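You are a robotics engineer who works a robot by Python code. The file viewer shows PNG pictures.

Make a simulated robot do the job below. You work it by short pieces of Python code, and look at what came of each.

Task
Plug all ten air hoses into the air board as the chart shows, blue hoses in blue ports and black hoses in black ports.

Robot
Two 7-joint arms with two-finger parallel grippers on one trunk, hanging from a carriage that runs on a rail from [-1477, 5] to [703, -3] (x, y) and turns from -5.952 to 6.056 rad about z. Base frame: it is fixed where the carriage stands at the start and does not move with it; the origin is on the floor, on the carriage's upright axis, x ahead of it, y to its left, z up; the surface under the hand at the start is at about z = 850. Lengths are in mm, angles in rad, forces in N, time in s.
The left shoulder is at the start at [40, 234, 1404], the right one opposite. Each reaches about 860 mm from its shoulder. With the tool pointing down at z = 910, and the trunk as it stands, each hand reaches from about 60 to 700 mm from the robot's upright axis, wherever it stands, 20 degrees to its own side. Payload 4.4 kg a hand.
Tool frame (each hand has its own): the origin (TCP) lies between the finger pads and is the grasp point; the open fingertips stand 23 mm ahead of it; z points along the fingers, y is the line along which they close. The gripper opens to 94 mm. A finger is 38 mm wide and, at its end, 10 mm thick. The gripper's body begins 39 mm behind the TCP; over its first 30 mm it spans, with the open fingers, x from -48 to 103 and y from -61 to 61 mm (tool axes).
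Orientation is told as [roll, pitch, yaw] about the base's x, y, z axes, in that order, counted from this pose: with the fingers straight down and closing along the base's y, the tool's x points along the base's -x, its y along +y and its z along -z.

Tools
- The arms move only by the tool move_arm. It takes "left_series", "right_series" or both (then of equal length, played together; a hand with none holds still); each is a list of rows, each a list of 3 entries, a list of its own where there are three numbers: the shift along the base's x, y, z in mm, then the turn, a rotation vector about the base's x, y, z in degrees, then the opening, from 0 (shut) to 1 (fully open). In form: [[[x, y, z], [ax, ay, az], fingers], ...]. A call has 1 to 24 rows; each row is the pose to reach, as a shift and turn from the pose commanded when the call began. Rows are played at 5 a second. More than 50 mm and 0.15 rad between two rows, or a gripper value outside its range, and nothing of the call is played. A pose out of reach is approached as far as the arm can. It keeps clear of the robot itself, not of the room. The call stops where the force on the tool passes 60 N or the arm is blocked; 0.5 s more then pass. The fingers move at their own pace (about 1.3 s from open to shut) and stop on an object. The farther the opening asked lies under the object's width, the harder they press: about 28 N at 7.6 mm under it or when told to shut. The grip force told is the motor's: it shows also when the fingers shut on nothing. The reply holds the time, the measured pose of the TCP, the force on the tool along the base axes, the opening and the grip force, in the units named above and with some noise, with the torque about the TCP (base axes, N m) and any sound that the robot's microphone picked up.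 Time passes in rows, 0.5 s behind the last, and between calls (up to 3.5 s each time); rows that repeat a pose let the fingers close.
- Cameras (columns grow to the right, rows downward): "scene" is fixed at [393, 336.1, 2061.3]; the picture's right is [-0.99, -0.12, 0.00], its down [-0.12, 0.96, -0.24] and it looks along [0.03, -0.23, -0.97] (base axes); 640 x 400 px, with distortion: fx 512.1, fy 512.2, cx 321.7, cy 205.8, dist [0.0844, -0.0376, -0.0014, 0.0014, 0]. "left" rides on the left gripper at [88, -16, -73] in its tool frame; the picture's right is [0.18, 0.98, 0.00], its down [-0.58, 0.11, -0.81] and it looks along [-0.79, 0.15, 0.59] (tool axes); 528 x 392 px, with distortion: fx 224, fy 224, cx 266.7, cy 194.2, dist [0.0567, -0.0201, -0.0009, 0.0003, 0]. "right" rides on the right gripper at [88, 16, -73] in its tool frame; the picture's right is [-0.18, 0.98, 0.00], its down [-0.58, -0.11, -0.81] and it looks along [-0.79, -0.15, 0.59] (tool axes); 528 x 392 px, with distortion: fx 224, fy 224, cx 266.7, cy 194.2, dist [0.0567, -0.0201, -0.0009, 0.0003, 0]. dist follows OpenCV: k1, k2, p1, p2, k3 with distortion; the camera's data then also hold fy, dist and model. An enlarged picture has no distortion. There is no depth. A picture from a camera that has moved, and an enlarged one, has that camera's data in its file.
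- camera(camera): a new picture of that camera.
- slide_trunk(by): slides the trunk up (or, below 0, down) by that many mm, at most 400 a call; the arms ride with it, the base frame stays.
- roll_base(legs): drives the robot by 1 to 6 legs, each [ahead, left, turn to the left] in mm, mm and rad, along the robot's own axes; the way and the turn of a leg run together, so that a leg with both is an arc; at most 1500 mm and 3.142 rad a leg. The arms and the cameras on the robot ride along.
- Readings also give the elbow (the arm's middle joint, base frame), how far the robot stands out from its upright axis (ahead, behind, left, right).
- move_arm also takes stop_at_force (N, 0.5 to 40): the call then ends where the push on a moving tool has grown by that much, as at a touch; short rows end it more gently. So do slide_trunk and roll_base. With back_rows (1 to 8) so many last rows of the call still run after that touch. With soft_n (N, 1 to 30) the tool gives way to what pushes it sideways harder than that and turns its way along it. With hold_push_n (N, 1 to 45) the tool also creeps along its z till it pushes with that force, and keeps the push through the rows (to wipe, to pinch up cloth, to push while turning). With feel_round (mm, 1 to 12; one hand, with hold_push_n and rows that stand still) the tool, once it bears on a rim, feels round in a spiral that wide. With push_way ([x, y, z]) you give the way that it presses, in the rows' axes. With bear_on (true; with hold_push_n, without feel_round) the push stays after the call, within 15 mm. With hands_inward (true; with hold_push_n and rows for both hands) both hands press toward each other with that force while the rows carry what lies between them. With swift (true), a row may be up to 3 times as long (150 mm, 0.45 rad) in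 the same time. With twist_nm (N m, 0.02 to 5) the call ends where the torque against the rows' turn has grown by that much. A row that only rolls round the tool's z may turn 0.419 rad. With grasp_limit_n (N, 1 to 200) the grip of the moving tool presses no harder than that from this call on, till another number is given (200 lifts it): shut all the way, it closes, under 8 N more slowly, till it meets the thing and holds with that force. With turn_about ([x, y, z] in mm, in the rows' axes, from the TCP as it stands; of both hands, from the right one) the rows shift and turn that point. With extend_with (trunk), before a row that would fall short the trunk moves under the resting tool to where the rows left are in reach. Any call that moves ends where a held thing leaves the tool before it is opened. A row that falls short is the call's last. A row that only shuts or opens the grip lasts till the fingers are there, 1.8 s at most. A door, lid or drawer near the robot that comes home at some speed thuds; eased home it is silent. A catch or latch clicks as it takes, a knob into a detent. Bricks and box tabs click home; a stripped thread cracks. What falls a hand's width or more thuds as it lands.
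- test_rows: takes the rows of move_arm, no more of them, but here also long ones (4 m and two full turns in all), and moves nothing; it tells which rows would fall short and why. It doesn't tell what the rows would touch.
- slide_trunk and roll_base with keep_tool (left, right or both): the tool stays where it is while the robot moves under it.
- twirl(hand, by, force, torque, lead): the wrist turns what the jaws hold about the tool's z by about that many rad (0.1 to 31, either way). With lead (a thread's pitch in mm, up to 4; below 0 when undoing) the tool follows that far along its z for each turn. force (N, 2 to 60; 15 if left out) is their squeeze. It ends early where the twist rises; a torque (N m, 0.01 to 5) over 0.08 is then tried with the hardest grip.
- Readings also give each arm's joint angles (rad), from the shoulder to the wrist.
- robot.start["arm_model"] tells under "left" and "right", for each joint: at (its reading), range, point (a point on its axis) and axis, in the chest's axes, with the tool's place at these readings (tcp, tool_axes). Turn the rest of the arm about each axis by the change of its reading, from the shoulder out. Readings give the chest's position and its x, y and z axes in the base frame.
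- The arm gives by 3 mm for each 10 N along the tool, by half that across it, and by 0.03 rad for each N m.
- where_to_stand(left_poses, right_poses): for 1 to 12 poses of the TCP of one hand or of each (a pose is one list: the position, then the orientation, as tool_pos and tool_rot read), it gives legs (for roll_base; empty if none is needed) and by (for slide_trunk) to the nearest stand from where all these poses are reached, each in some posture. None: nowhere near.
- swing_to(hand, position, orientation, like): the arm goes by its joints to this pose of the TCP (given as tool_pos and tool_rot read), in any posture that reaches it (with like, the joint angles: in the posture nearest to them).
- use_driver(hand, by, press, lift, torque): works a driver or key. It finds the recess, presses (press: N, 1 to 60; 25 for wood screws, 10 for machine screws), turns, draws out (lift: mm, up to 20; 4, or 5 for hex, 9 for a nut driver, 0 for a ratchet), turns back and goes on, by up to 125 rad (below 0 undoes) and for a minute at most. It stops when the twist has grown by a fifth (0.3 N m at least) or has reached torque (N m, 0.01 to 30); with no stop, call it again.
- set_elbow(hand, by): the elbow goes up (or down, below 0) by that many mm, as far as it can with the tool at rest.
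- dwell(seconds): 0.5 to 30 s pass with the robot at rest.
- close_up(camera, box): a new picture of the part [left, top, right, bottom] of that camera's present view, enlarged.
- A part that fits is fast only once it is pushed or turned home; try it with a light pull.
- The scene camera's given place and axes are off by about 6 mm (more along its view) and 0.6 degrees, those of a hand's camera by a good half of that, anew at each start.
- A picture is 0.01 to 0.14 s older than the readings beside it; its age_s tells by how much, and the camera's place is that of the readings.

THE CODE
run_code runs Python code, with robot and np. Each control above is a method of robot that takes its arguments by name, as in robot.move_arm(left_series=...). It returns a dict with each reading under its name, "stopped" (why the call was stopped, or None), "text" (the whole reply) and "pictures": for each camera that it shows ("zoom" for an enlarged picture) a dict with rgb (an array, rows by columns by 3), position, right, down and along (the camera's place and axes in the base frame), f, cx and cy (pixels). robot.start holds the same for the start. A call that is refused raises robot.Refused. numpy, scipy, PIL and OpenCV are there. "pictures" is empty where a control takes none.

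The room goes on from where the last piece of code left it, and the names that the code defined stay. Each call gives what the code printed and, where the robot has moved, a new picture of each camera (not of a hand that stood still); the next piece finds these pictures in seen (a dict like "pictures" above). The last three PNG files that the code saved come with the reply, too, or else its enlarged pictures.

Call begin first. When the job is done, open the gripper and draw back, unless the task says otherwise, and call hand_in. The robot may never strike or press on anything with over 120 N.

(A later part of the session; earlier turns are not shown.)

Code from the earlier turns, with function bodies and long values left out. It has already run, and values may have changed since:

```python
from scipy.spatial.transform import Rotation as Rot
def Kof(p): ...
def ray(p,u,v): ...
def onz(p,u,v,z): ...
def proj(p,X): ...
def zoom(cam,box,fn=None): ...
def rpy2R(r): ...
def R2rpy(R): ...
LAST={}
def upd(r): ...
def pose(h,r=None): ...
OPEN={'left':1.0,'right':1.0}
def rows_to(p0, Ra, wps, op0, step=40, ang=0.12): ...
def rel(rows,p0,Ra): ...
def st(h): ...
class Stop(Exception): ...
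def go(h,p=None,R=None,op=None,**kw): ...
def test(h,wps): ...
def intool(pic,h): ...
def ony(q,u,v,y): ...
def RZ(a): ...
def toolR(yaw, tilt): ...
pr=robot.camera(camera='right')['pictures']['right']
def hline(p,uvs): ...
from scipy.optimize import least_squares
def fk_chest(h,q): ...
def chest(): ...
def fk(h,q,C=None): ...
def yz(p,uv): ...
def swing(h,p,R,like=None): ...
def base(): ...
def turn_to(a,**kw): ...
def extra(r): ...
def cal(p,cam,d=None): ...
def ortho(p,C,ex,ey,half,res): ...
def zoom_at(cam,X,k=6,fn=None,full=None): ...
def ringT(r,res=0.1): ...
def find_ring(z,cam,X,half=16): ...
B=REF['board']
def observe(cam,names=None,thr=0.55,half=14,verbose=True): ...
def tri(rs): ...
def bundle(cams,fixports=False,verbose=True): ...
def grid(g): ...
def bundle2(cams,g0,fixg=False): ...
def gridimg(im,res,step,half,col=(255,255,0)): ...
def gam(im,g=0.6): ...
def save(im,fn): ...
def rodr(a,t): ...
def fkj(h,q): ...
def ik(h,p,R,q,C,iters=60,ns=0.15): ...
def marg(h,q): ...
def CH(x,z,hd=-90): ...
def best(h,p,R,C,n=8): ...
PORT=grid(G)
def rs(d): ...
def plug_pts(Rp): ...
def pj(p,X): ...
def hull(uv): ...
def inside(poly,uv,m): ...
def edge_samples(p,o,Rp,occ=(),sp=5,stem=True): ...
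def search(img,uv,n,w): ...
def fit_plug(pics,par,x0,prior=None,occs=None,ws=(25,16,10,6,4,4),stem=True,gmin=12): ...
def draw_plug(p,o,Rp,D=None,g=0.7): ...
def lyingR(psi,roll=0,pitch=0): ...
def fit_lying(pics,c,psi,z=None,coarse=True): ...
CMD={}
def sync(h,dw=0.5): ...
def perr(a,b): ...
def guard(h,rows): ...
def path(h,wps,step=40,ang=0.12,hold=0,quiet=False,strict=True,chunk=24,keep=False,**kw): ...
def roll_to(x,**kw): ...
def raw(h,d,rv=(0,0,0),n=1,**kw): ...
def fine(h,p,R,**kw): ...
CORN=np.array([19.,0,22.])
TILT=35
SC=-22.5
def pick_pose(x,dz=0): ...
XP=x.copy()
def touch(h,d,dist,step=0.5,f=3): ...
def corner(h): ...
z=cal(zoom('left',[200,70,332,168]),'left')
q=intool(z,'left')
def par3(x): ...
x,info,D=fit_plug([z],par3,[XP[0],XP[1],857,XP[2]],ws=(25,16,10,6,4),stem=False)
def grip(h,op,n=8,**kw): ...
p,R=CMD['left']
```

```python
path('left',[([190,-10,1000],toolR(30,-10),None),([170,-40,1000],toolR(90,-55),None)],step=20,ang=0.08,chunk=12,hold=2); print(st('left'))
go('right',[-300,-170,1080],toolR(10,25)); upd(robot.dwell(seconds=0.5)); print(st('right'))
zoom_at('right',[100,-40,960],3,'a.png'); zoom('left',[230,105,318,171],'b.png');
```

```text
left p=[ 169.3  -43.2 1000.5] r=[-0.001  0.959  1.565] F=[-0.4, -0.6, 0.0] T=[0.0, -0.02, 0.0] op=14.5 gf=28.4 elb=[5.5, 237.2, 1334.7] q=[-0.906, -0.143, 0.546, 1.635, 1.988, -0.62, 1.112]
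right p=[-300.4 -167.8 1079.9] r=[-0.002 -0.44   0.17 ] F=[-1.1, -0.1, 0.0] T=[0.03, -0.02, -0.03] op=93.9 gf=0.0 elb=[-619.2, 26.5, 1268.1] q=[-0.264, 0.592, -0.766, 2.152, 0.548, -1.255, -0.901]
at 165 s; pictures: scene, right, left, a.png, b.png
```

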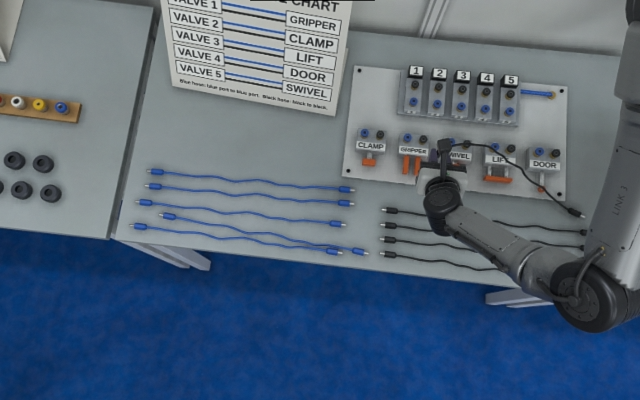

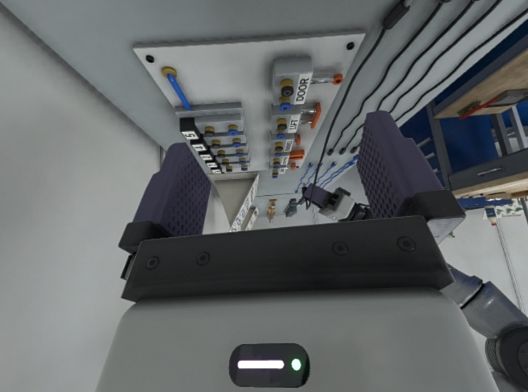

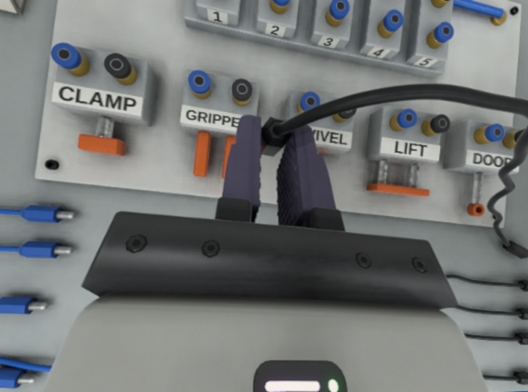

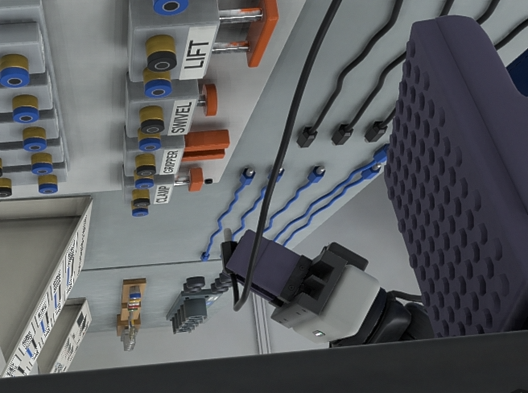

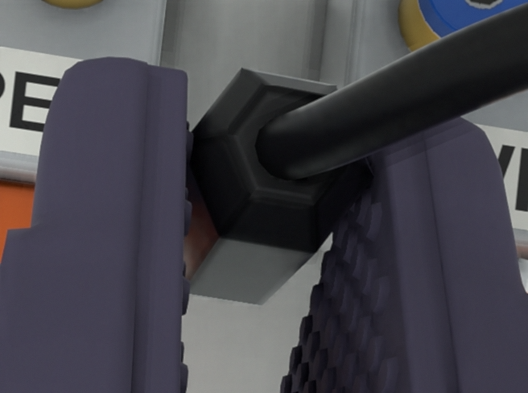

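```python
def nomcam(h):
    s=1 if h=='left' else -1
    al=np.array([-88,s*16.5,65.6]); al=np.array([-0.7926,s*0.1490,0.5912]); al/=np.linalg.norm(al); ri=np.cross([0,0,1],al)*-1; ri/=np.linalg.norm(ri); dn=np.cross(al,ri)
    return dict(position=np.array([88,-16.*s,-73]),right=ri,down=dn,along=al)
print(nomcam('left'))
def toolpic(z,h):
    q=dict(z); q.update(nomcam(h)); return cal(q,h)
def boxocc(c,lo,hi):
    lo=np.array(lo,float);hi=np.array(hi,float)
    def f(X):
        d=X-c; d=np.where(abs(d)<1e-9,1e-9,d); t1=(lo-c)/d;t2=(hi-c)/d
        tn=np.minimum(t1,t2).max(1);tf=np.maximum(t1,t2).min(1); return (tn<tf)&(tn<1.5)&(tf>0)
    return f
RP0=toolR(0,TILT).T@lyingR(0)
def par_h(x):
    Rp=Rot.from_euler('y',x[3],degrees=True).as_matrix()@RP0@Rot.from_euler('y',x[4],degrees=True).as_matrix()@RZ(x[5])
    return CORN+RP0@np.array([x[0],x[1],x[2]])-Rp[:,2]*(-14),Rp
# x0: sideways, x1: height over the finger corner, x2: place of the plug's middle along its axis, x3: pitch, x4: yaw, x5: roll
X_NOM=np.array([0,6.0,-SC-14,0,0,0])
def inhand(h='left',x0=None,fn=None,ws=(22,14,9,6,4,4),rolls=(0,)):
    z=toolpic(zoom(h,[230,105,318,171] if h=='left' else [215,105,303,171]),h); op=LAST[h+'_opening']/2-0.6; c=z['position']
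    occ=[[boxocc(c,[-21,op,-30],[20.5,op+16,23]),boxocc(c,[-21,-op-16,-30],[20.5,-op,23])]]
    x0=X_NOM if x0 is None else x0; out=[]
    for ro in rolls:
        xs=np.array(x0,float); xs[5]+=ro
        pr=lambda y:np.r_[(y[0]-X_NOM[0])/0.7,(y[1]-x0[1])/3,(y[2]-x0[2])/1.0,(y[3]-x0[3])/4,y[4]/0.7,(y[5]-xs[5])/30]
        x,info,D=fit_plug([z],par_h,xs,prior=pr,occs=occ,ws=ws,stem=False,gmin=8); out.append((info['inl'],x,info,D))
    _,x,info,D=max(out,key=lambda o:o[0])
    im=draw_plug(z,*par_h(x),D[0],0.6)
    if fn: save(im,fn)
    print('  inhand',x.round(2),info); return x,info,im
def ring_obs(h,names,half=5,thr=0.7,maxn=6):
    full=robot.camera(camera=h)['pictures'][h]; q=cal(full,h); out=[]
    for k in names:
        X=PORT[k]; d=X-q['position']
        if d@q['along']<0.55*np.linalg.norm(d): continue
        u,v=proj(q,X)
        if not(10<u<518 and 10<v<215): continue
        if 222<u<335 and v>122 and not 262<u<280: continue
        z=zoom_at(h,X,full=full); m,Y,r=find_ring(z,h,X,half)
        if m>thr and abs(r-4.4)<0.25: out.append((k,(proj(cal(z,h),Y)-[z['cx'],z['cy']])/z['f'],m))
        if len(out)>=maxn: break
    return q,out
FULL=set()
def locate(h,target,maxn=5):
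    names=sorted([k for k in PORT if k not in FULL],key=lambda k:np.linalg.norm(PORT[k]-PORT[target]))
    q,ob=ring_obs(h,names,maxn=maxn); A=np.c_[q['right'],q['down'],q['along']]; C=q['position']
    def res(d):
        B=Rot.from_rotvec(d[3:]).as_matrix()@A; r=[]
        for k,xy,m in ob: c=B.T@(PORT[k]-C-d[:3]); r+=list((c[:2]/c[2]-xy)*c[2]/0.06)
        return np.r_[r,d[:3]/1.2,d[3:]/0.002]
    s=least_squares(res,np.zeros(6),loss='soft_l1',f_scale=2,x_scale='jac'); B=Rot.from_rotvec(s.x[3:]).as_matrix()@A
    t=toolpic({},h); Rt=B@np.c_[t['right'],t['down'],t['along']].T; pt=C+s.x[:3]-Rt@t['position']
    print('  locate',[k for k,_,_ in ob],'d',s.x[:3].round(1),np.degrees(s.x[3:]).round(2),'res',np.abs(s.fun[:-6]*0.06).max().round(2) if ob else None)
    return pt,Rt,len(ob)
def ins_pose(k,xh,yaw,dz,dxy=(0,0)):
    # tool pose that puts the stem's tip dz over port k, the plug upright
    o,Rp=par_h(xh); R=toolR(yaw,TILT-90); a=R@Rp[:,2]; ax=np.cross(a,[0,0,-1]); R=Rot.from_rotvec(ax*np.arcsin(np.linalg.norm(ax))/max(np.linalg.norm(ax),1e-9)).as_matrix()@R
    return PORT[k]+[dxy[0],dxy[1],dz]-R@(o+13*Rp[:,2]),R
def tip_of(pt,Rt,xh): o,Rp=par_h(xh); return pt+Rt@(o+13*Rp[:,2]),Rt@Rp[:,2]
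XH,info,im=inhand(fn='a.png')
p,R=ins_pose('Gk',XH,90,25); print(fine('left',p,R,step=20)); print(st('left'))
pt,Rt,n=locate('left','Gk'); print(tip_of(pt,Rt,XH)[0]-PORT['Gk'],tip_of(pt,Rt,XH)[1])
zoom_at('right',PORT['Gk']+[0,0,30],6,'b.png');
```

```text
{'position': array([ 88., -16., -73.]), 'right': array([ 0.185,  0.983, -0.   ]), 'down': array([-0.581,  0.109, -0.807]), 'along': array([-0.793,  0.149,  0.591])}
  inhand [0.35 6.62 7.89 0.16 0.31 0.86] {'n': 42, 'tot': 42, 'inl': 1.0}
(np.float64(1.6761739228929946), np.float64(0.007373544388263148))
left p=[ 189.5 -109.3  959.7] r=[-0.019  0.958  1.56 ] F=[-0.2, -0.4, -1.1] T=[0.03, -0.05, -0.03] op=14.5 gf=27.7 elb=[35.1, 189.0, 1289.7] q=[-0.737, -0.058, 0.51, 1.503, 1.93, -0.538, 1.166]
  locate ['Gb', 'Sb', '2b', '1b', 'Ck'] d [-0.7 -1.2  0.7] [ 0.15 -0.04  0.  ] res 0.02
[ 1.528 -1.574 24.456] [ 0.006  0.001 -1.   ]
at 168 s; pictures: scene, left, a.png, b.png
```

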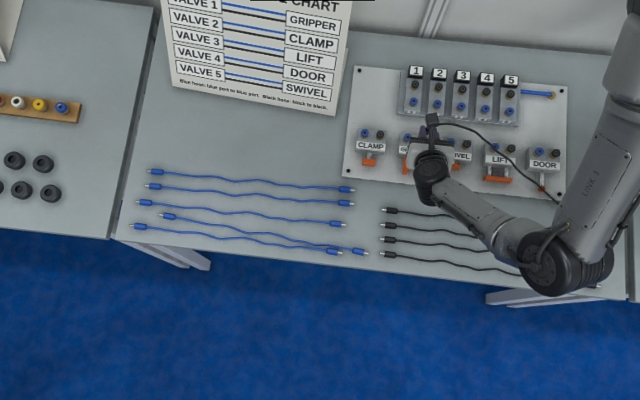

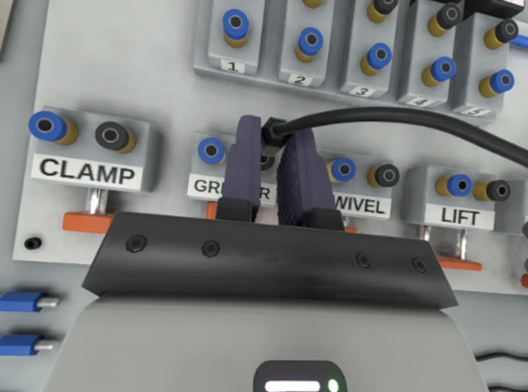

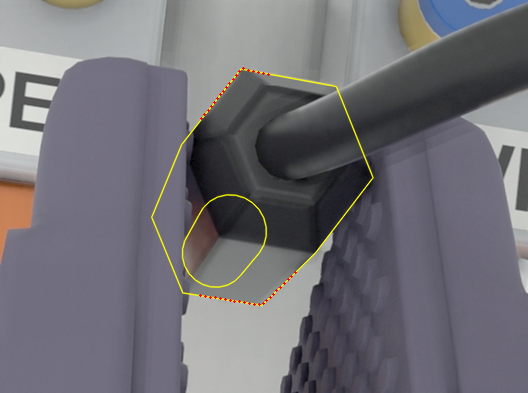

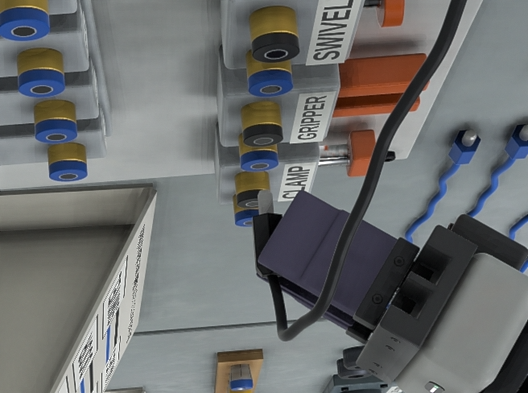

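```python
def servo(h,k,xh,dz,n=4,tol=0.7,maxn=3):
    for i in range(n):
        pt,Rt,m=locate(h,k,maxn); tp,a=tip_of(pt,Rt,xh); e=PORT[k]+[0,0,dz]-tp; print('  tip off',(tp-PORT[k]).round(2),'lean',np.degrees(a[:2]).round(1))
        if np.linalg.norm(e[:2])<tol and abs(e[2])<2: break
        if i==n-1: break
        p,R=CMD[h]; go(h,p+e*([1,1,1] if i==0 else [0.7,0.7,0.7]),R,step=10,hold=2)
    return tp-PORT[k],tp-tip_of(*pose(h),xh)[0]
off,bias=servo('left','Gk',XH,4)
def tipnow(h,k,xh,bias): return (tip_of(*pose(h),xh)[0]+bias-PORT[k]).round(1)
for i in range(10):
    p,R=CMD['left']; r=go('left',p+[0,0,-2],R,step=1,hold=2,keep=True)
    print(i,tipnow('left','Gk',XH,bias),LAST['left_ft_force'],LAST['left_wrist_torque'],LAST['left_opening'])
    if LAST['left_ft_force'][2]>8: break
zoom_at('right',PORT['Gk']+[0,0,10],6,'b.png'); zoom('left',[230,105,318,171],'a.png');
```

```text
locate ['Gb', 'Sb', '2b'] d [-0.5 -1.1  0.5] [ 0.1   0.03 -0.  ] res 0.03
  tip off [ 1.55 -1.57 24.33] lean [0.3 0. ]
  locate ['Gb', 'Sb', '2b'] d [ 0.3 -0.1  0.5] [0.06 0.01 0.04] res 0.02
  tip off [-0.26  0.23  4.32] lean [0.3 0.1]
0 [ 0.5 -2.4  1.4] [0.3, 0.3, -0.6] [-0.01, 0.05, -0.02] 14.5
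1 [ 1.8 -0.8 -0.6] [0.4, -0.1, -0.3] [0.0, -0.02, 0.02] 14.5
2 [ 0.4 -1.9 -2.9] [-1.6, 0.8, 1.6] [-0.01, 0.05, -0.04] 14.5
3 [-0.2 -1.6 -2.8] [-3.0, 0.1, 3.5] [-0.06, 0.09, -0.07] 14.5
4 [ 0.5 -0.2 -5.7] [-4.1, 0.0, 6.2] [-0.12, 0.11, -0.15] 14.5
5 [-0.4 -0.3 -6.5] [-4.3, 0.0, 8.2] [-0.13, 0.11, -0.08] 14.5
at 175 s; pictures: scene, left, b.png, a.png
```

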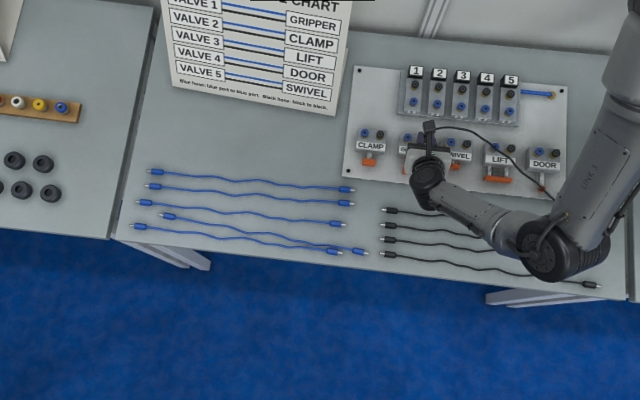

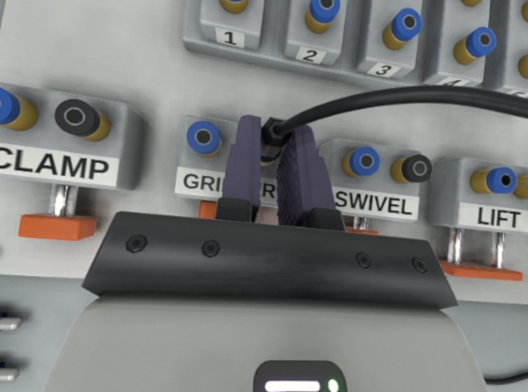

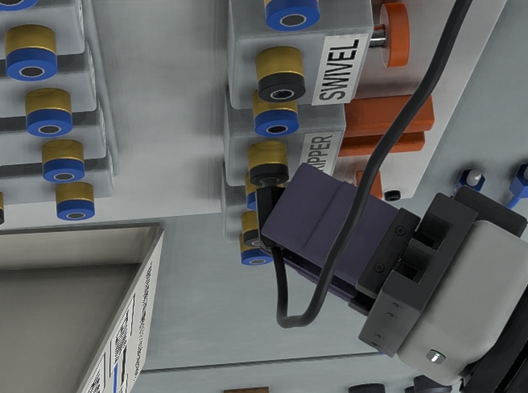

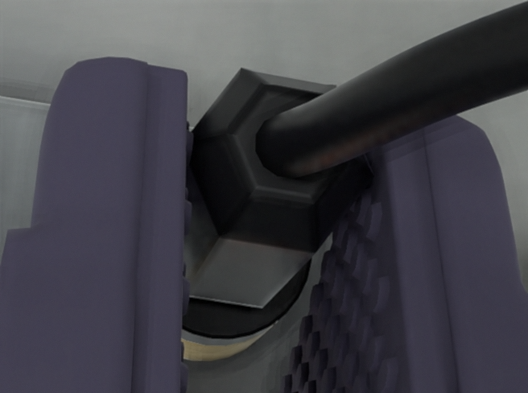

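```python
for i in range(10):
    F=np.array(LAST['left_ft_force']); p,R=CMD['left']; r=go('left',p+[np.clip(F[0]*0.12,-.6,.6),np.clip(F[1]*0.12,-.6,.6),-1.5],R,step=1,hold=2,keep=True)
    print(i,tipnow('left','Gk',XH,bias),LAST['left_ft_force'],LAST['left_wrist_torque'],LAST['left_opening'])
    if LAST['left_ft_force'][2]>20 or 'click' in r['text']: break
zoom_at('right',PORT['Gk']+[0,0,10],6,'b.png'); x2,_,_=inhand(x0=XH,fn='a.png')
```

```text
0 [-0.4 -2.  -7.7] [-3.6, 0.5, 10.4] [-0.23, 0.05, -0.09] 14.5
1 [-0.1 -1.6 -8.5] [-2.8, 1.8, 11.3] [-0.24, 0.08, -0.07] 14.5
2 [ -0.4  -1.2 -10.5] [-1.4, 0.7, 9.1] [-0.23, 0.02, 0.01] 14.5
  >> heard: snap
3 [  0.3  -1.4 -12. ] [-0.8, -0.1, 9.7] [-0.24, 0.01, -0.03] 14.5
4 [  0.7  -1.4 -11.6] [0.7, -0.3, 10.6] [-0.27, -0.04, -0.01] 14.5
5 [  0.8  -1.5 -11.5] [-2.7, 1.0, 17.6] [-0.35, 0.12, -0.06] 14.5
6 [  0.9  -1.5 -11.6] [-3.5, 2.0, 23.4] [-0.48, 0.13, -0.09] 14.5
  inhand [ 0.3   6.9   7.22 -0.46  0.68  0.75] {'n': 42, 'tot': 42, 'inl': 1.0}
at 181 s; pictures: scene, left, b.png, a.png
```

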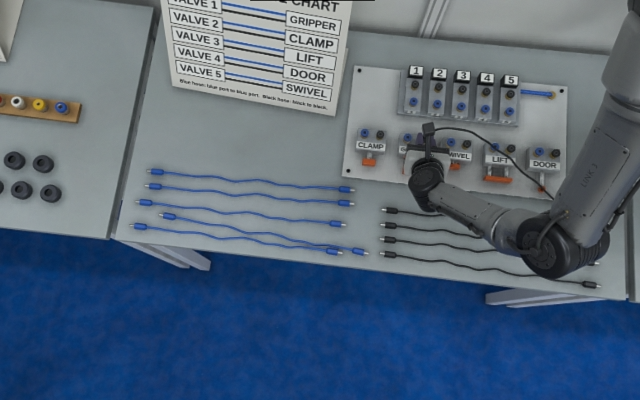

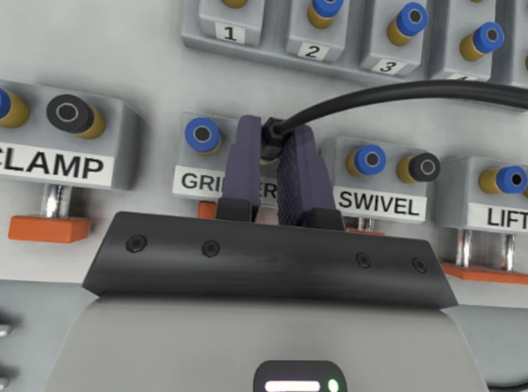

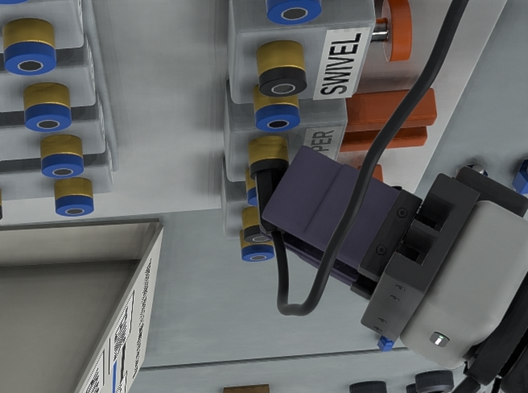

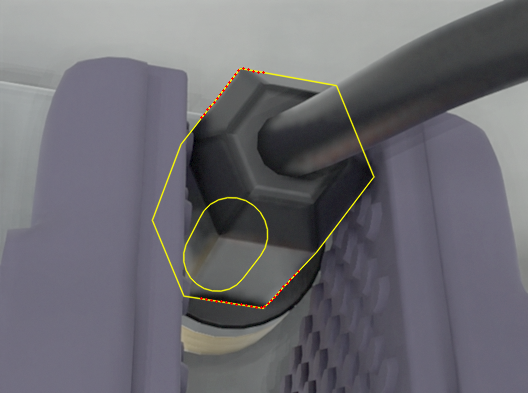

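```python
for i in range(8):
    F=np.array(LAST['left_ft_force']); p,R=CMD['left']; r=go('left',p+[np.clip(F[0]*0.12,-.6,.6),np.clip(F[1]*0.12,-.6,.6),2 if F[2]>8 else 1],R,step=1,hold=2,keep=True)
    print(i,tipnow('left','Gk',XH,bias),LAST['left_ft_force'])
    if LAST['left_ft_force'][2]<-3: break
p,R=CMD['left']; go('left',p+[0,0,-1],R,keep=True)
grip('left',0.27,n=4); p,R=CMD['left']
go('left',p-R[:,2]*45,R,step=10,stop_at_force=8); go('left',p-R[:,2]*70+[0,20,60],R,step=20,hold=2); print(st('left'))
zoom_at('right',PORT['Gk']+[0,0,30],4,'b.png');
```

```text
0 [  0.8  -1.5 -11.7] [-1.4, 0.2, 15.1]
1 [  0.9  -1.4 -11.7] [1.1, 0.1, 7.5]
2 [  0.8  -1.4 -11.6] [1.0, -0.7, 5.0]
3 [  0.8  -1.4 -11.6] [2.0, -1.2, 2.3]
4 [  0.9  -1.3 -11.6] [2.9, -1.9, -1.2]
5 [  0.9  -1.3 -11.5] [2.3, -1.0, -4.1]
left p=[ 185.2  -30.2 1024. ] r=[-0.013  0.954  1.564] F=[-0.2, -0.3, 0.7] T=[-0.01, -0.02, 0.0] op=25.5 gf=0.0 elb=[11.2, 248.8, 1348.6] q=[-0.963, -0.127, 0.565, 1.696, 1.997, -0.62, 1.161]
at 192 s; pictures: scene, left, b.png
```

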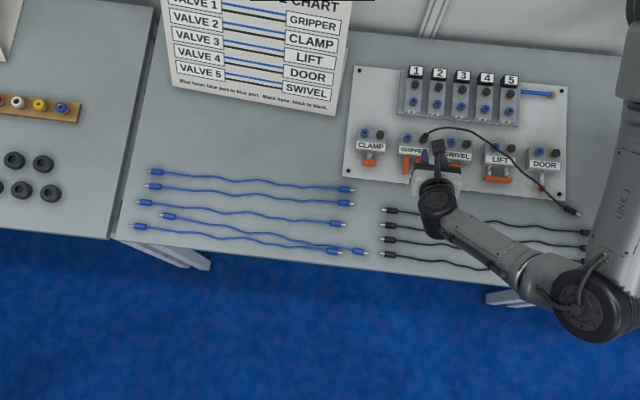

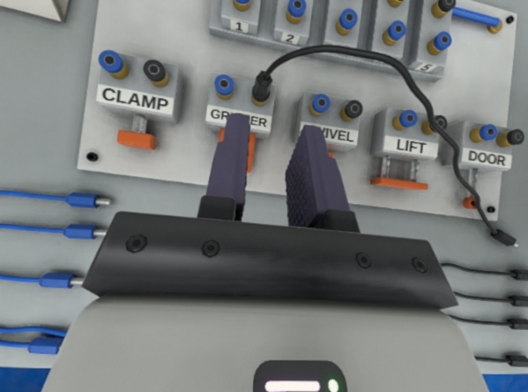

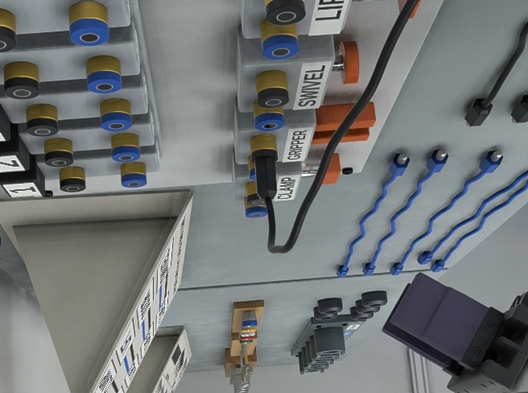

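```python
FULL.add('Gk')
def track(h,q,poses,C):
    m=marg(h,q); p0,Ra,pts=fk(h,q,C); ey=pts[3][1]; s6=9
    for p,R,_ in rows_to(p0,Ra,[(p,R,0) for p,R in poses],0,80,0.25):
        q2,e,pts=ik(h,p,R,q,C,iters=10,ns=0.15)
        if e>0.02: return -1,q2,ey
        q=q2; m=min(m,marg(h,q)); ey=min(ey,pts[3][1])
    return m,q,ey
def plan_swing(h,poses,C=None,n=10):
    C=C or chest(); out=[]
    for m,q,el in best(h,*poses[0],C,n):
        m2,q2,ey=track(h,q,poses[1:],C); out.append((m2-max(0,-200-ey)/100,q,q2,ey))
    out.sort(key=lambda o:-o[0]); return out
def swing_path_ok(h,q1):
    q0=np.array(LAST[h+'_joint angles']); P=[]
    for t in np.linspace(0,1,25):
        p,R,pts=fk(h,q0+(q1-q0)*t); P.append(np.r_[p,p+R@[100,0,-80],pts[3],pts[5]])
    P=np.array(P).reshape(25,4,3); return P
def swing_for(h,poses,force=False):
    out=plan_swing(h,poses); m,q,q2,ey=out[0]; P=swing_path_ok(h,q)
    print('  swing margin',round(m,2),q.round(2),'->',q2.round(2),'min y',P[:,:,1].min(0).round(),'min z',P[:,:2,2].min().round(),'x',P[:,:2,0].min().round(),P[:,:2,0].max().round())
    if P[:,:,1].min()<-300 or m<0.1: raise Stop('swing unsafe')
    swing(h,*poses[0],q); CMD.clear(); print('  ',st(h))
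go('right',[-400,-150,1170],toolR(-70,10))
go('left',[150,90,1080],toolR(90,-30),op=0.5)
roll_to(-400)
swing_for('left',[([-100,90,1080],toolR(150,0)),([-150,0,940],toolR(150,0)),([-170,0,880],toolR(150,35))])
fine('left',[-170,10,960],toolR(150,0)); print(st('left'))
```

```text
>> right hand out of reach, approached as far as the arm can: row 12 (row 12: joint 4 at its end (1 is at the shoulder); short by 13.0 mm and 0.122 rad)
  >> left hand out of reach, approached as far as the arm can: row 3 (row 3: the arm would meet the robot's body; short by 13.0 mm and 0.035 rad)
  roll [-400.1      7.2     -1.582] 
  swing margin 0.3 [-0.43  1.16 -1.5   2.21 -0.41 -1.07 -0.34] -> [ 0.32  0.71 -2.11  1.39  0.98 -0.04 -1.1 ] min y [-82. -53.  28. -49.] min z 1032.0 x -275.0 -13.0
   left p=[-100.3   90.4 1079.5] r=[-0.006 -0.003  2.617] F=[-0.3, -0.4, -0.4] T=[-0.01, -0.02, 0.02] op=46.7 gf=0.1 elb=[165.9, 29.3, 1420.8] q=[-0.445, 1.161, -1.473, 2.208, -0.405, -1.068, -0.354]
left p=[-168.5   10.4  959.7] r=[0.006 0.001 2.618] F=[0.3, -0.1, 0.4] T=[0.01, 0.05, 0.03] op=46.7 gf=0.0 elb=[91.2, 14.0, 1315.6] q=[-0.232, 0.838, -1.412, 1.871, -0.138, -1.018, -0.55]
at 204 s; pictures: scene, right, left
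```

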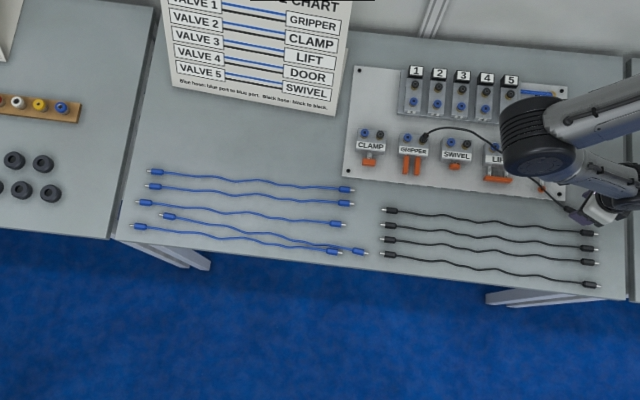

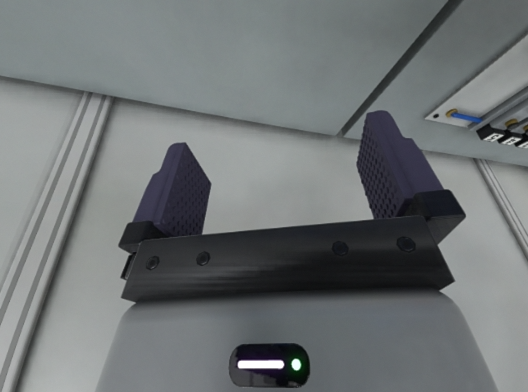

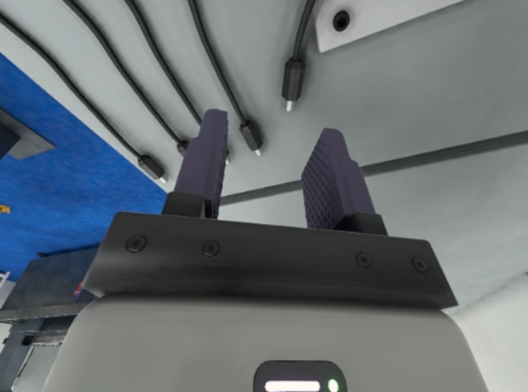

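```python
TZ=850.2
def par6(x): Rp=lyingR(x[3],x[5],x[4]); return np.array(x[:3])+Rp[:,2]*12,Rp
def fit_free(pics,c,psi,fn=None):
    x,info,im=fit_lying(pics[:1],c,psi); out=[]
    for ro in(0,20,40):
        for pi in(0,10):
            x0=np.array([x[0],x[1],TZ+6.85+pi*0.2,x[2],pi,ro])
            pr=lambda y:np.r_[(y[2]-TZ-7.2-12*np.sin(np.radians(max(0,y[4]))))/0.5,y[4]/20]
            y,info,D=fit_plug(pics,par6,x0,prior=pr,ws=(14,9,6,4,4),gmin=8); out.append((info['inl'],y,info,D))
    _,y,info,D=max(out,key=lambda o:o[0]); print('  free',y.round(1),info)
    im=np.hstack([draw_plug(p,*par6(y),d) for p,d in zip(pics,D)])
    if fn: save(im,fn)
    return y,info,im
f1=cal(robot.camera(camera='left')['pictures']['left'],'left'); c=onz(f1,294,80,857); print(c)
v1=cal(zoom_at('left',c,4),'left')
fine('left',[-130,-20,960],toolR(195,0)); v2=cal(zoom_at('left',c,4),'left')
y,info,im=fit_free([v1,v2],c,150,'a.png')
fine('left',[-110,-50,990],toolR(-100,0)); f2=cal(robot.camera(camera='left')['pictures']['left'],'left')
```

```text
[-178.73    -6.587  857.   ]
  free [-181.8   -5.4  851.8  158.4   -0.4    3.1] {'n': 125, 'tot': 162, 'inl': 0.5864197530864198}
at 211 s; pictures: scene, left, a.png
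```

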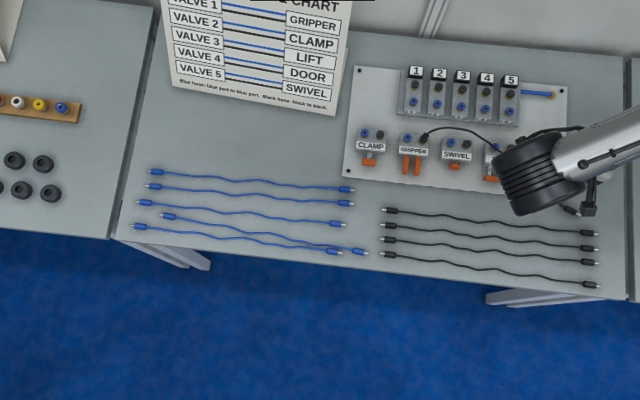

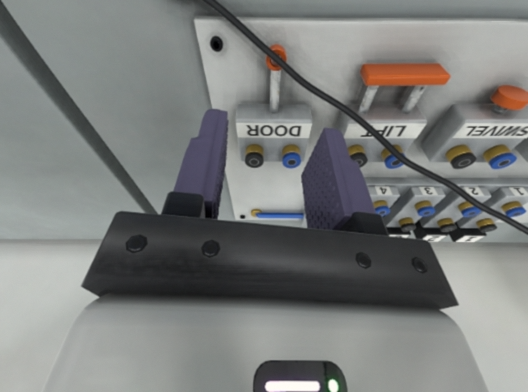

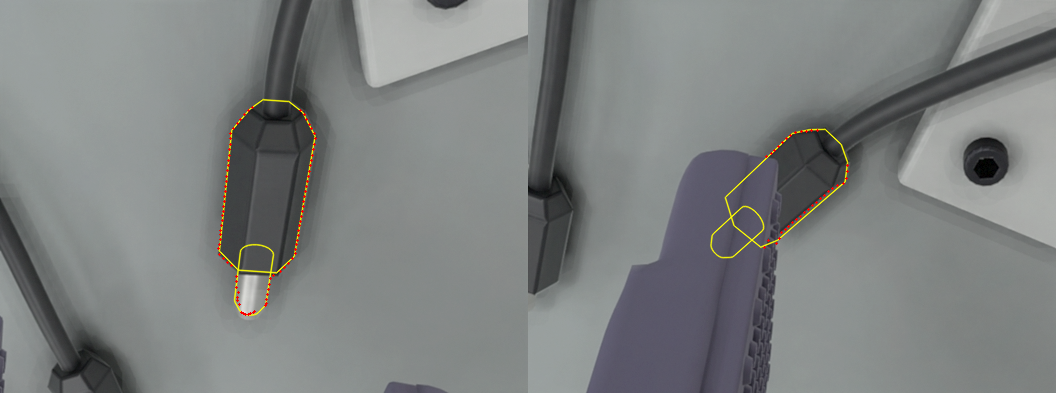

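```python
def par4(x): Rp=lyingR(x[3],x[4]); return np.array(x[:3])+Rp[:,2]*12,Rp
def fing_occ(h,z):
    # finger occlusion for world points
    t=toolpic({},h); Rt=np.c_[z['right'],z['down'],z['along']]@np.c_[t['right'],t['down'],t['along']].T; pt=z['position']-Rt@t['position']
    op=LAST[h+'_opening']/2-0.6; c=t['position']
    fs=[boxocc(c,[-21,op,-30],[20.5,op+16,23]),boxocc(c,[-21,-op-16,-30],[20.5,-op,23])]
    return [lambda X,f=f:f((X-pt)@Rt) for f in fs],pt,Rt
def refit(h,xp,fn=None,rolls=(0,)):
    z=cal(zoom_at(h,[xp[0],xp[1],TZ+7],4),h); occ,pt,Rt=fing_occ(h,z); out=[]
    R=toolR(xp[2],0)
    for ro in rolls:
      for dy,dz in((0,0),(2,0),(-2,0),(0,2),(0,-2)):
        x0=np.r_[np.array([xp[0],xp[1],TZ+6.85+dz])+R[:,1]*dy,xp[2],ro]
        pr=lambda y:np.r_[(y[:2]-xp[:2])/3,(y[2]-TZ-6.85)/1.5,(y[3]-xp[2])/4,(y[4]-ro)/20]
        y,info,D=fit_plug([z],par4,x0,prior=pr,occs=[occ],ws=(16,10,6,4),stem=False,gmin=8); out.append((info['inl'],y,info,D))
        if info['inl']>0.85: break
    _,y,info,D=max(out,key=lambda o:o[0]); im=draw_plug(z,*par4(y),D[0],0.6)
    if fn: save(im,fn)
    print('  refit',y.round(1),info); return y,info,pt,Rt,im
def approach(h,xp,op=0.27,fn='a.png',rolls=(0,)):
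    p,R=pick_pose(xp,50); go(h,p,R,op=op,step=25,ang=0.1,hold=1)
    p,R=pick_pose(xp,19); go(h,p,R,step=8,hold=3,stop_at_force=6)
    return refit(h,xp,fn,rolls)
def descend(h,y,pt,Rt,hgt=5.8):
    pw,Rw=pick_pose([y[0],y[1],y[3]],y[2]-hgt-TZ); p,R=CMD[h]
    dR=Rw@Rt.T; d=pw-pt; print('  shift',d.round(1),np.degrees(Rot.from_matrix(dR).as_rotvec()).round(1))
    go(h,p+d*[1,1,0],dR@R,hold=1); go(h,p+d+[0,0,4],dR@R,step=4,stop_at_force=6)
    r=go(h,p+d,dR@R,step=1,hold=2,stop_at_force=4,strict=False); print('  ',corner(h).round(1),LAST[h+'_ft_force'])
    if r['stopped']: sync(h)
xp,info,_=fit_lying([v1],c,158); print(xp,info)
go('left',[-150,-10,1000],toolR(xp[2],10))
y,info,pt,Rt,im=approach('left',xp); print(st('left'))
```

```text
[-179.423   -5.572  158.401] {'n': 89, 'tot': 92, 'inl': 0.8913043478260869}
  refit [-180.    -4.9  856.4  157.5   -1.9] {'n': 74, 'tot': 77, 'inl': 0.7662337662337663}
left p=[-173.8   -9.2  899.2] r=[ 0.005 -0.608  2.759] F=[0.3, -0.4, 0.1] T=[0.0, 0.04, -0.02] op=25.6 gf=0.1 elb=[84.2, -88.5, 1308.0] q=[0.199, 0.806, -1.881, 1.491, 0.785, -0.089, -0.932]
at 218 s; pictures: scene, left, a.png
```

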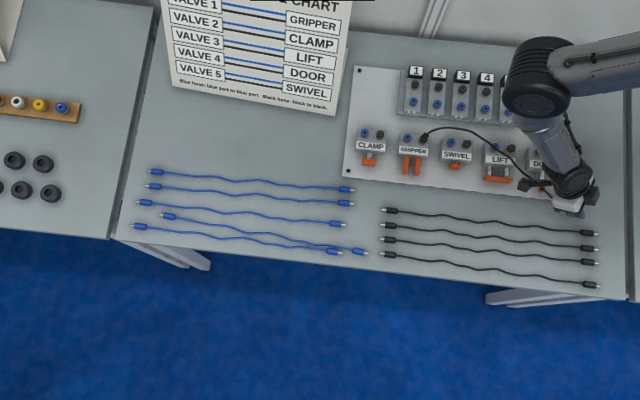

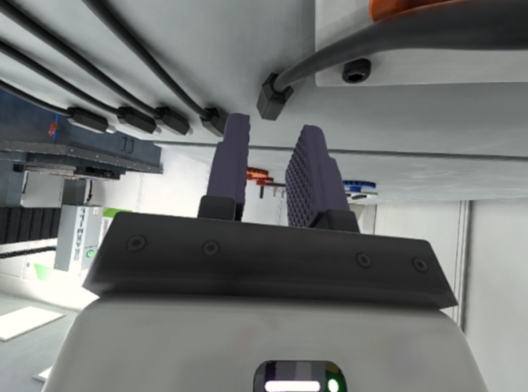

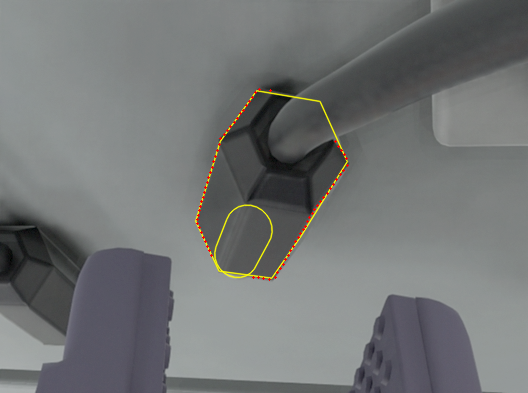

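```python
descend('left',y,pt,Rt); grip('left',0,n=6); print(st('left'))
p,R=CMD['left']; go('left',p+[3,-1,20],R,step=6); go('left',p+[25,-15,90],R,step=15,hold=2)
XH,info,im=inhand(fn='a.png')
print(test('left',[([-80,-110,1040],toolR(170,-10),0),([-40,-200,1050],toolR(180,-45),0)]))
```

```text
shift [  0.5   0.9 -20.4] [ 0.3 -0.  -0.8]
  >> stopped in row 5 (left hand): the force on the tool changed by as much as was asked; the commanded pose now lies on the row's line, as far along as the tool got
   [-170.   -10.   850.8] [0.1, 0.1, -0.3]
left p=[-172.7   -8.9  879.7] r=[-0.001 -0.611  2.75 ] F=[1.2, 0.4, 1.1] T=[0.03, -0.02, -0.01] op=14.7 gf=27.9 elb=[63.5, -108.9, 1298.7] q=[0.264, 0.738, -2.005, 1.393, 0.836, -0.012, -0.911]
  inhand [ 0.67  6.26  7.79 -0.7   0.92 -0.86] {'n': 44, 'tot': 44, 'inl': 0.9545454545454546}
every row is in reach
at 227 s; pictures: scene, left, a.png
```

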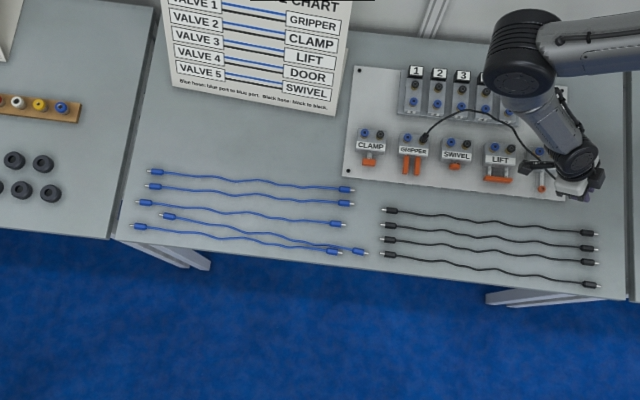

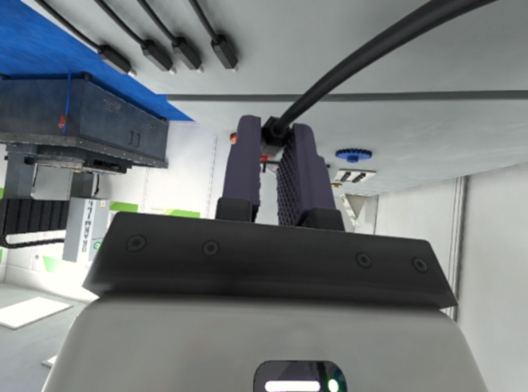

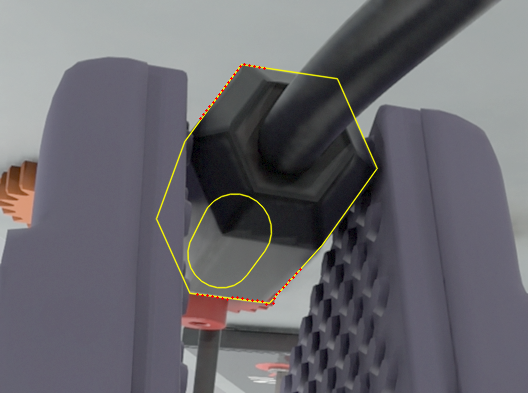

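```python
pv,Rv=ins_pose('1k',XH,180,60)
W=[([-60,-70,1020],toolR(168,0)),([50,-170,1040],toolR(180,-40)),(pv,Rv)]
print(track('left',np.array(LAST['left_joint angles']),W,chest()))
for p,R in W:
    go('left',p,R,step=20,ang=0.08,chunk=6,hold=1); print(st('left'))
zoom('scene',[340,30,580,180],'a.png');
```

```text
(np.float64(0.46247635363117356), array([ 0.193,  0.967, -1.178,  1.292,  0.111, -1.357, -0.588]), np.float64(-100.63629002750181))
left p=[ -61.8  -71.2 1022.4] r=[0.002 0.003 2.929] F=[0.2, 0.5, 0.6] T=[-0.01, 0.02, -0.02] op=14.7 gf=28.0 elb=[168.0, -35.8, 1415.7] q=[-0.096, 1.178, -1.368, 2.058, 0.117, -0.883, -0.354]
left p=[  49.5 -170.7 1040. ] r=[-0.004  0.7    3.137] F=[-0.6, -0.1, 0.6] T=[0.0, 0.03, 0.0] op=14.7 gf=28.4 elb=[153.1, -62.5, 1393.3] q=[0.052, 1.105, -1.258, 1.923, 0.168, -1.55, -0.325]
left p=[ 195.5 -269.5  995.9] r=[-0.031  0.969  3.12 ] F=[-0.3, -0.6, -0.5] T=[0.0, -0.01, -0.02] op=14.7 gf=28.0 elb=[128.6, -106.5, 1361.7] q=[0.222, 0.981, -1.223, 1.306, 0.138, -1.358, -0.571]
at 236 s; pictures: scene, left, a.png
```

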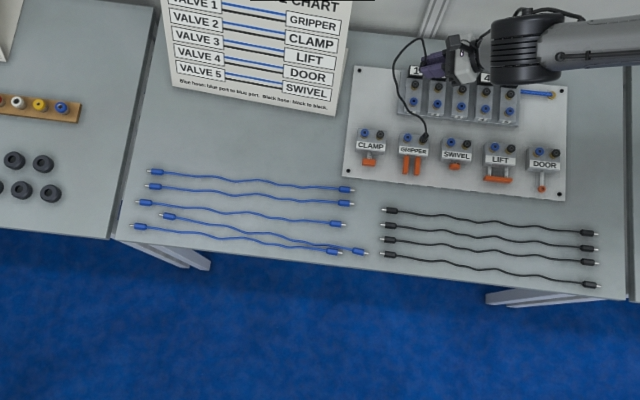

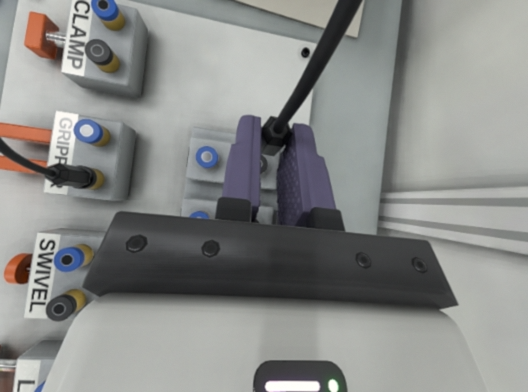

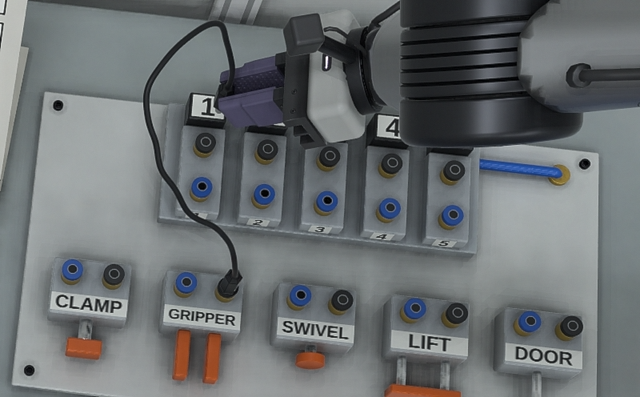

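```python
Bc=cal(B,'scene'); prc=cal(pr,'right')
X,e=tri([(Bc['position'],ray(Bc,447,80)),(prc['position'],ray(prc,112,68))]); print(X,e)
save(np.hstack([gridimg(ortho(Bc,[X[0],-290,X[2]],[-1,0,0],[0,1,0],(35,45),0.2),0.2,5,0),gridimg(ortho(prc,[X[0],-290,X[2]],[-1,0,0],[0,1,0],(35,45),0.2),0.2,5,0)]),'a.png')
```

```text
[ -14.013 -310.611  887.353] [2.2521658505566537, 2.252165850556566]
at 236 s; pictures: a.png
```

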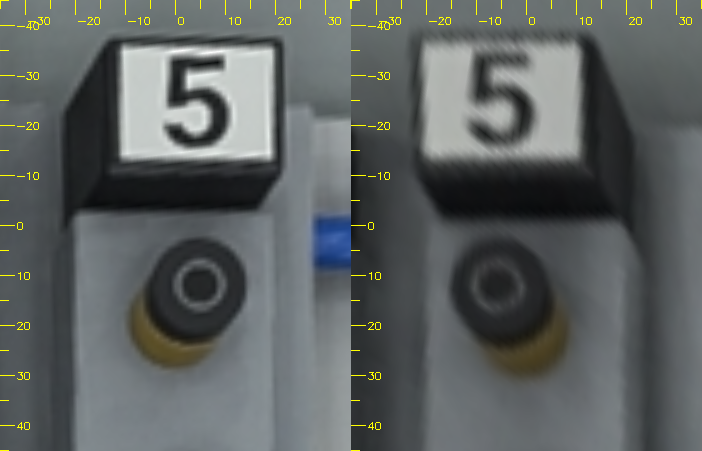

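```python
def hover(h,k,yaw,dz=25,fn='a.png',rolls=(0,)):
    global XH
    p,R=ins_pose(k,XH,yaw,dz); go(h,p,R,step=15,ang=0.08,hold=2,chunk=8)
    x,info,im=inhand(h,x0=XH,fn=fn,rolls=rolls)
    if info['inl']>0.6 and info['n']>20: XH=x
    else: print('  !! in-hand fit weak, kept the old one')
    p,R=ins_pose(k,XH,yaw,dz); fine(h,p,R); return info
def push(h,k,bias,fmax=19):
    snap=False; log=[]; p0=CMD[h][0].copy()
    p,R=CMD[h]; go(h,p+[0,0,-5],R,step=1.3,hold=2,keep=True)
    for i in range(22):
        F=np.array(LAST[h+'_ft_force']); t=tipnow(h,k,XH,bias); log.append(f"{t[2]}:{F[2]:.0f}")
        if F[2]>fmax: break
        if F[2]>9 and t[2]>-2.5 and not snap: print('  on the rim?',t,F,log); return False
        p,R=CMD[h]; r=go(h,p+np.r_[np.clip(F[:2]*0.12,-.6,.6),-1.6],R,step=1,hold=2,keep=True,quiet=True); e=extra(r)
        if e: log.append('<'+e+'>')
        snap|=('snap' in e or 'click' in e)
    print('  push',' '.join(log),'| end',t,F); return snap
def pull_release(h,k,bias,op=0.21):
    t0=tipnow(h,k,XH,bias)
    for i in range(10):
        F=np.array(LAST[h+'_ft_force']); p,R=CMD[h]; go(h,p+np.r_[np.clip(F[:2]*0.12,-.6,.6),np.clip((F[2]+4)*0.15,0.8,3)],R,step=1.5,hold=2,keep=True)
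        if LAST[h+'_ft_force'][2]<-3: break
    t=tipnow(h,k,XH,bias); print('  pull',t0,'->',t,LAST[h+'_ft_force'])
    if LAST[h+'_ft_force'][2]>-3 or t[2]>-9.5: raise Stop('does not hold')
    p,R=CMD[h]; F=np.array(LAST[h+'_ft_force']); go(h,p+F*0.2,R,keep=True); grip(h,op,n=4); FULL.add(k)
def retreat(h,back=45):
    p,R=CMD[h]; go(h,p-R[:,2]*12+[0,0,5],R,step=4,stop_at_force=8); go(h,p-R[:,2]*back+[0,0,5],R,step=10,hold=1,stop_at_force=8)
hover('left','1k',174)
off,bias=servo('left','1k',XH,4)
ok=push('left','1k',bias); print(ok,st('left'))
```

```text
inhand [ 0.37  6.52  7.24 -0.96  0.    0.24] {'n': 43, 'tot': 44, 'inl': 0.9545454545454546}
  locate ['1b', 'Ck'] d [ 0.7 -0.2  0.6] [ 0.01 -0.03  0.01] res 0.0
  tip off [-1.47  1.1  23.59] lean [-0.1  0.1]
  locate ['Ck'] d [-0.1 -0.7 -0.6] [-0.03  0.01 -0.01] res 0.0
  tip off [ 1.37 -0.1   3.96] lean [-0.2  0.2]
  locate [] d [0. 0. 0.] [0. 0. 0.] res None
  tip off [-0.47  0.12  3.55] lean [-0.2  0.2]
  push -1.5:-1 -2.5:1 -3.5:2 -5.3:4 -7.5:5 -7.5:8 -9.8:10 -9.9:10 -11.2:10 <heard: snap> -13.1:11 -12.6:14 -12.5:17 -12.7:23 | end [ -0.5   1.5 -12.7] [-4.3  2.6 22.9]
True left p=[ 196.1 -268.3  921.7] r=[0.    0.993 3.039] F=[-4.3, 2.6, 22.9] T=[-0.02, -0.4, 0.07] op=14.7 gf=28.1 elb=[71.9, -116.2, 1301.6] q=[0.22, 0.768, -1.269, 0.922, -0.024, -1.145, -0.52]
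at 252 s; pictures: scene, left, a.png
```

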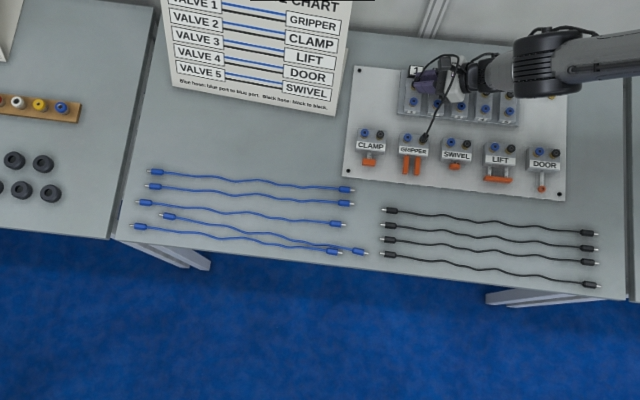

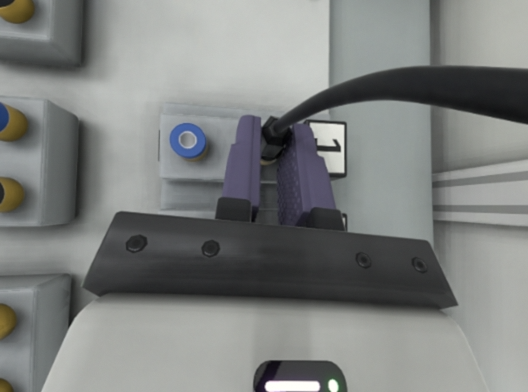

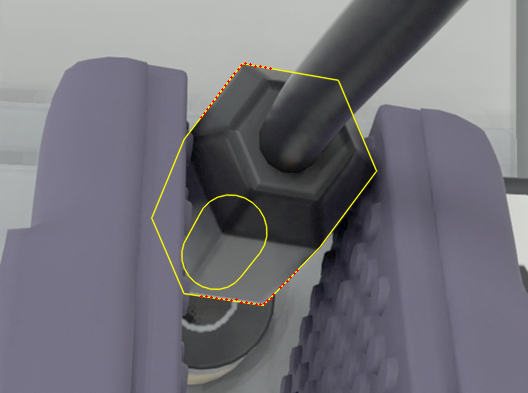

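```python
pull_release('left','1k',bias)
zoom('scene',[390,30,510,150],'a.png')
go('right',[-520,-100,1100],toolR(-10,35),chunk=8); upd(robot.dwell(seconds=0.5)); print(st('right'))
zoom_at('right',[180,-250,1030],4,'b.png');
```

```text
pull [ -0.5   1.5 -12.7] -> [ -0.8   1.6 -12.7] [3.8, -2.0, -6.5]
right p=[-521.3 -101.1 1101.3] r=[-0.002 -0.609 -0.17 ] F=[-0.4, -0.6, -0.1] T=[0.01, -0.04, 0.02] op=93.9 gf=0.1 elb=[-864.7, 108.2, 1321.9] q=[-0.572, 0.712, -0.7, 2.272, 0.419, -0.866, -0.625]
at 262 s; pictures: scene, right, left, a.png, b.png
```

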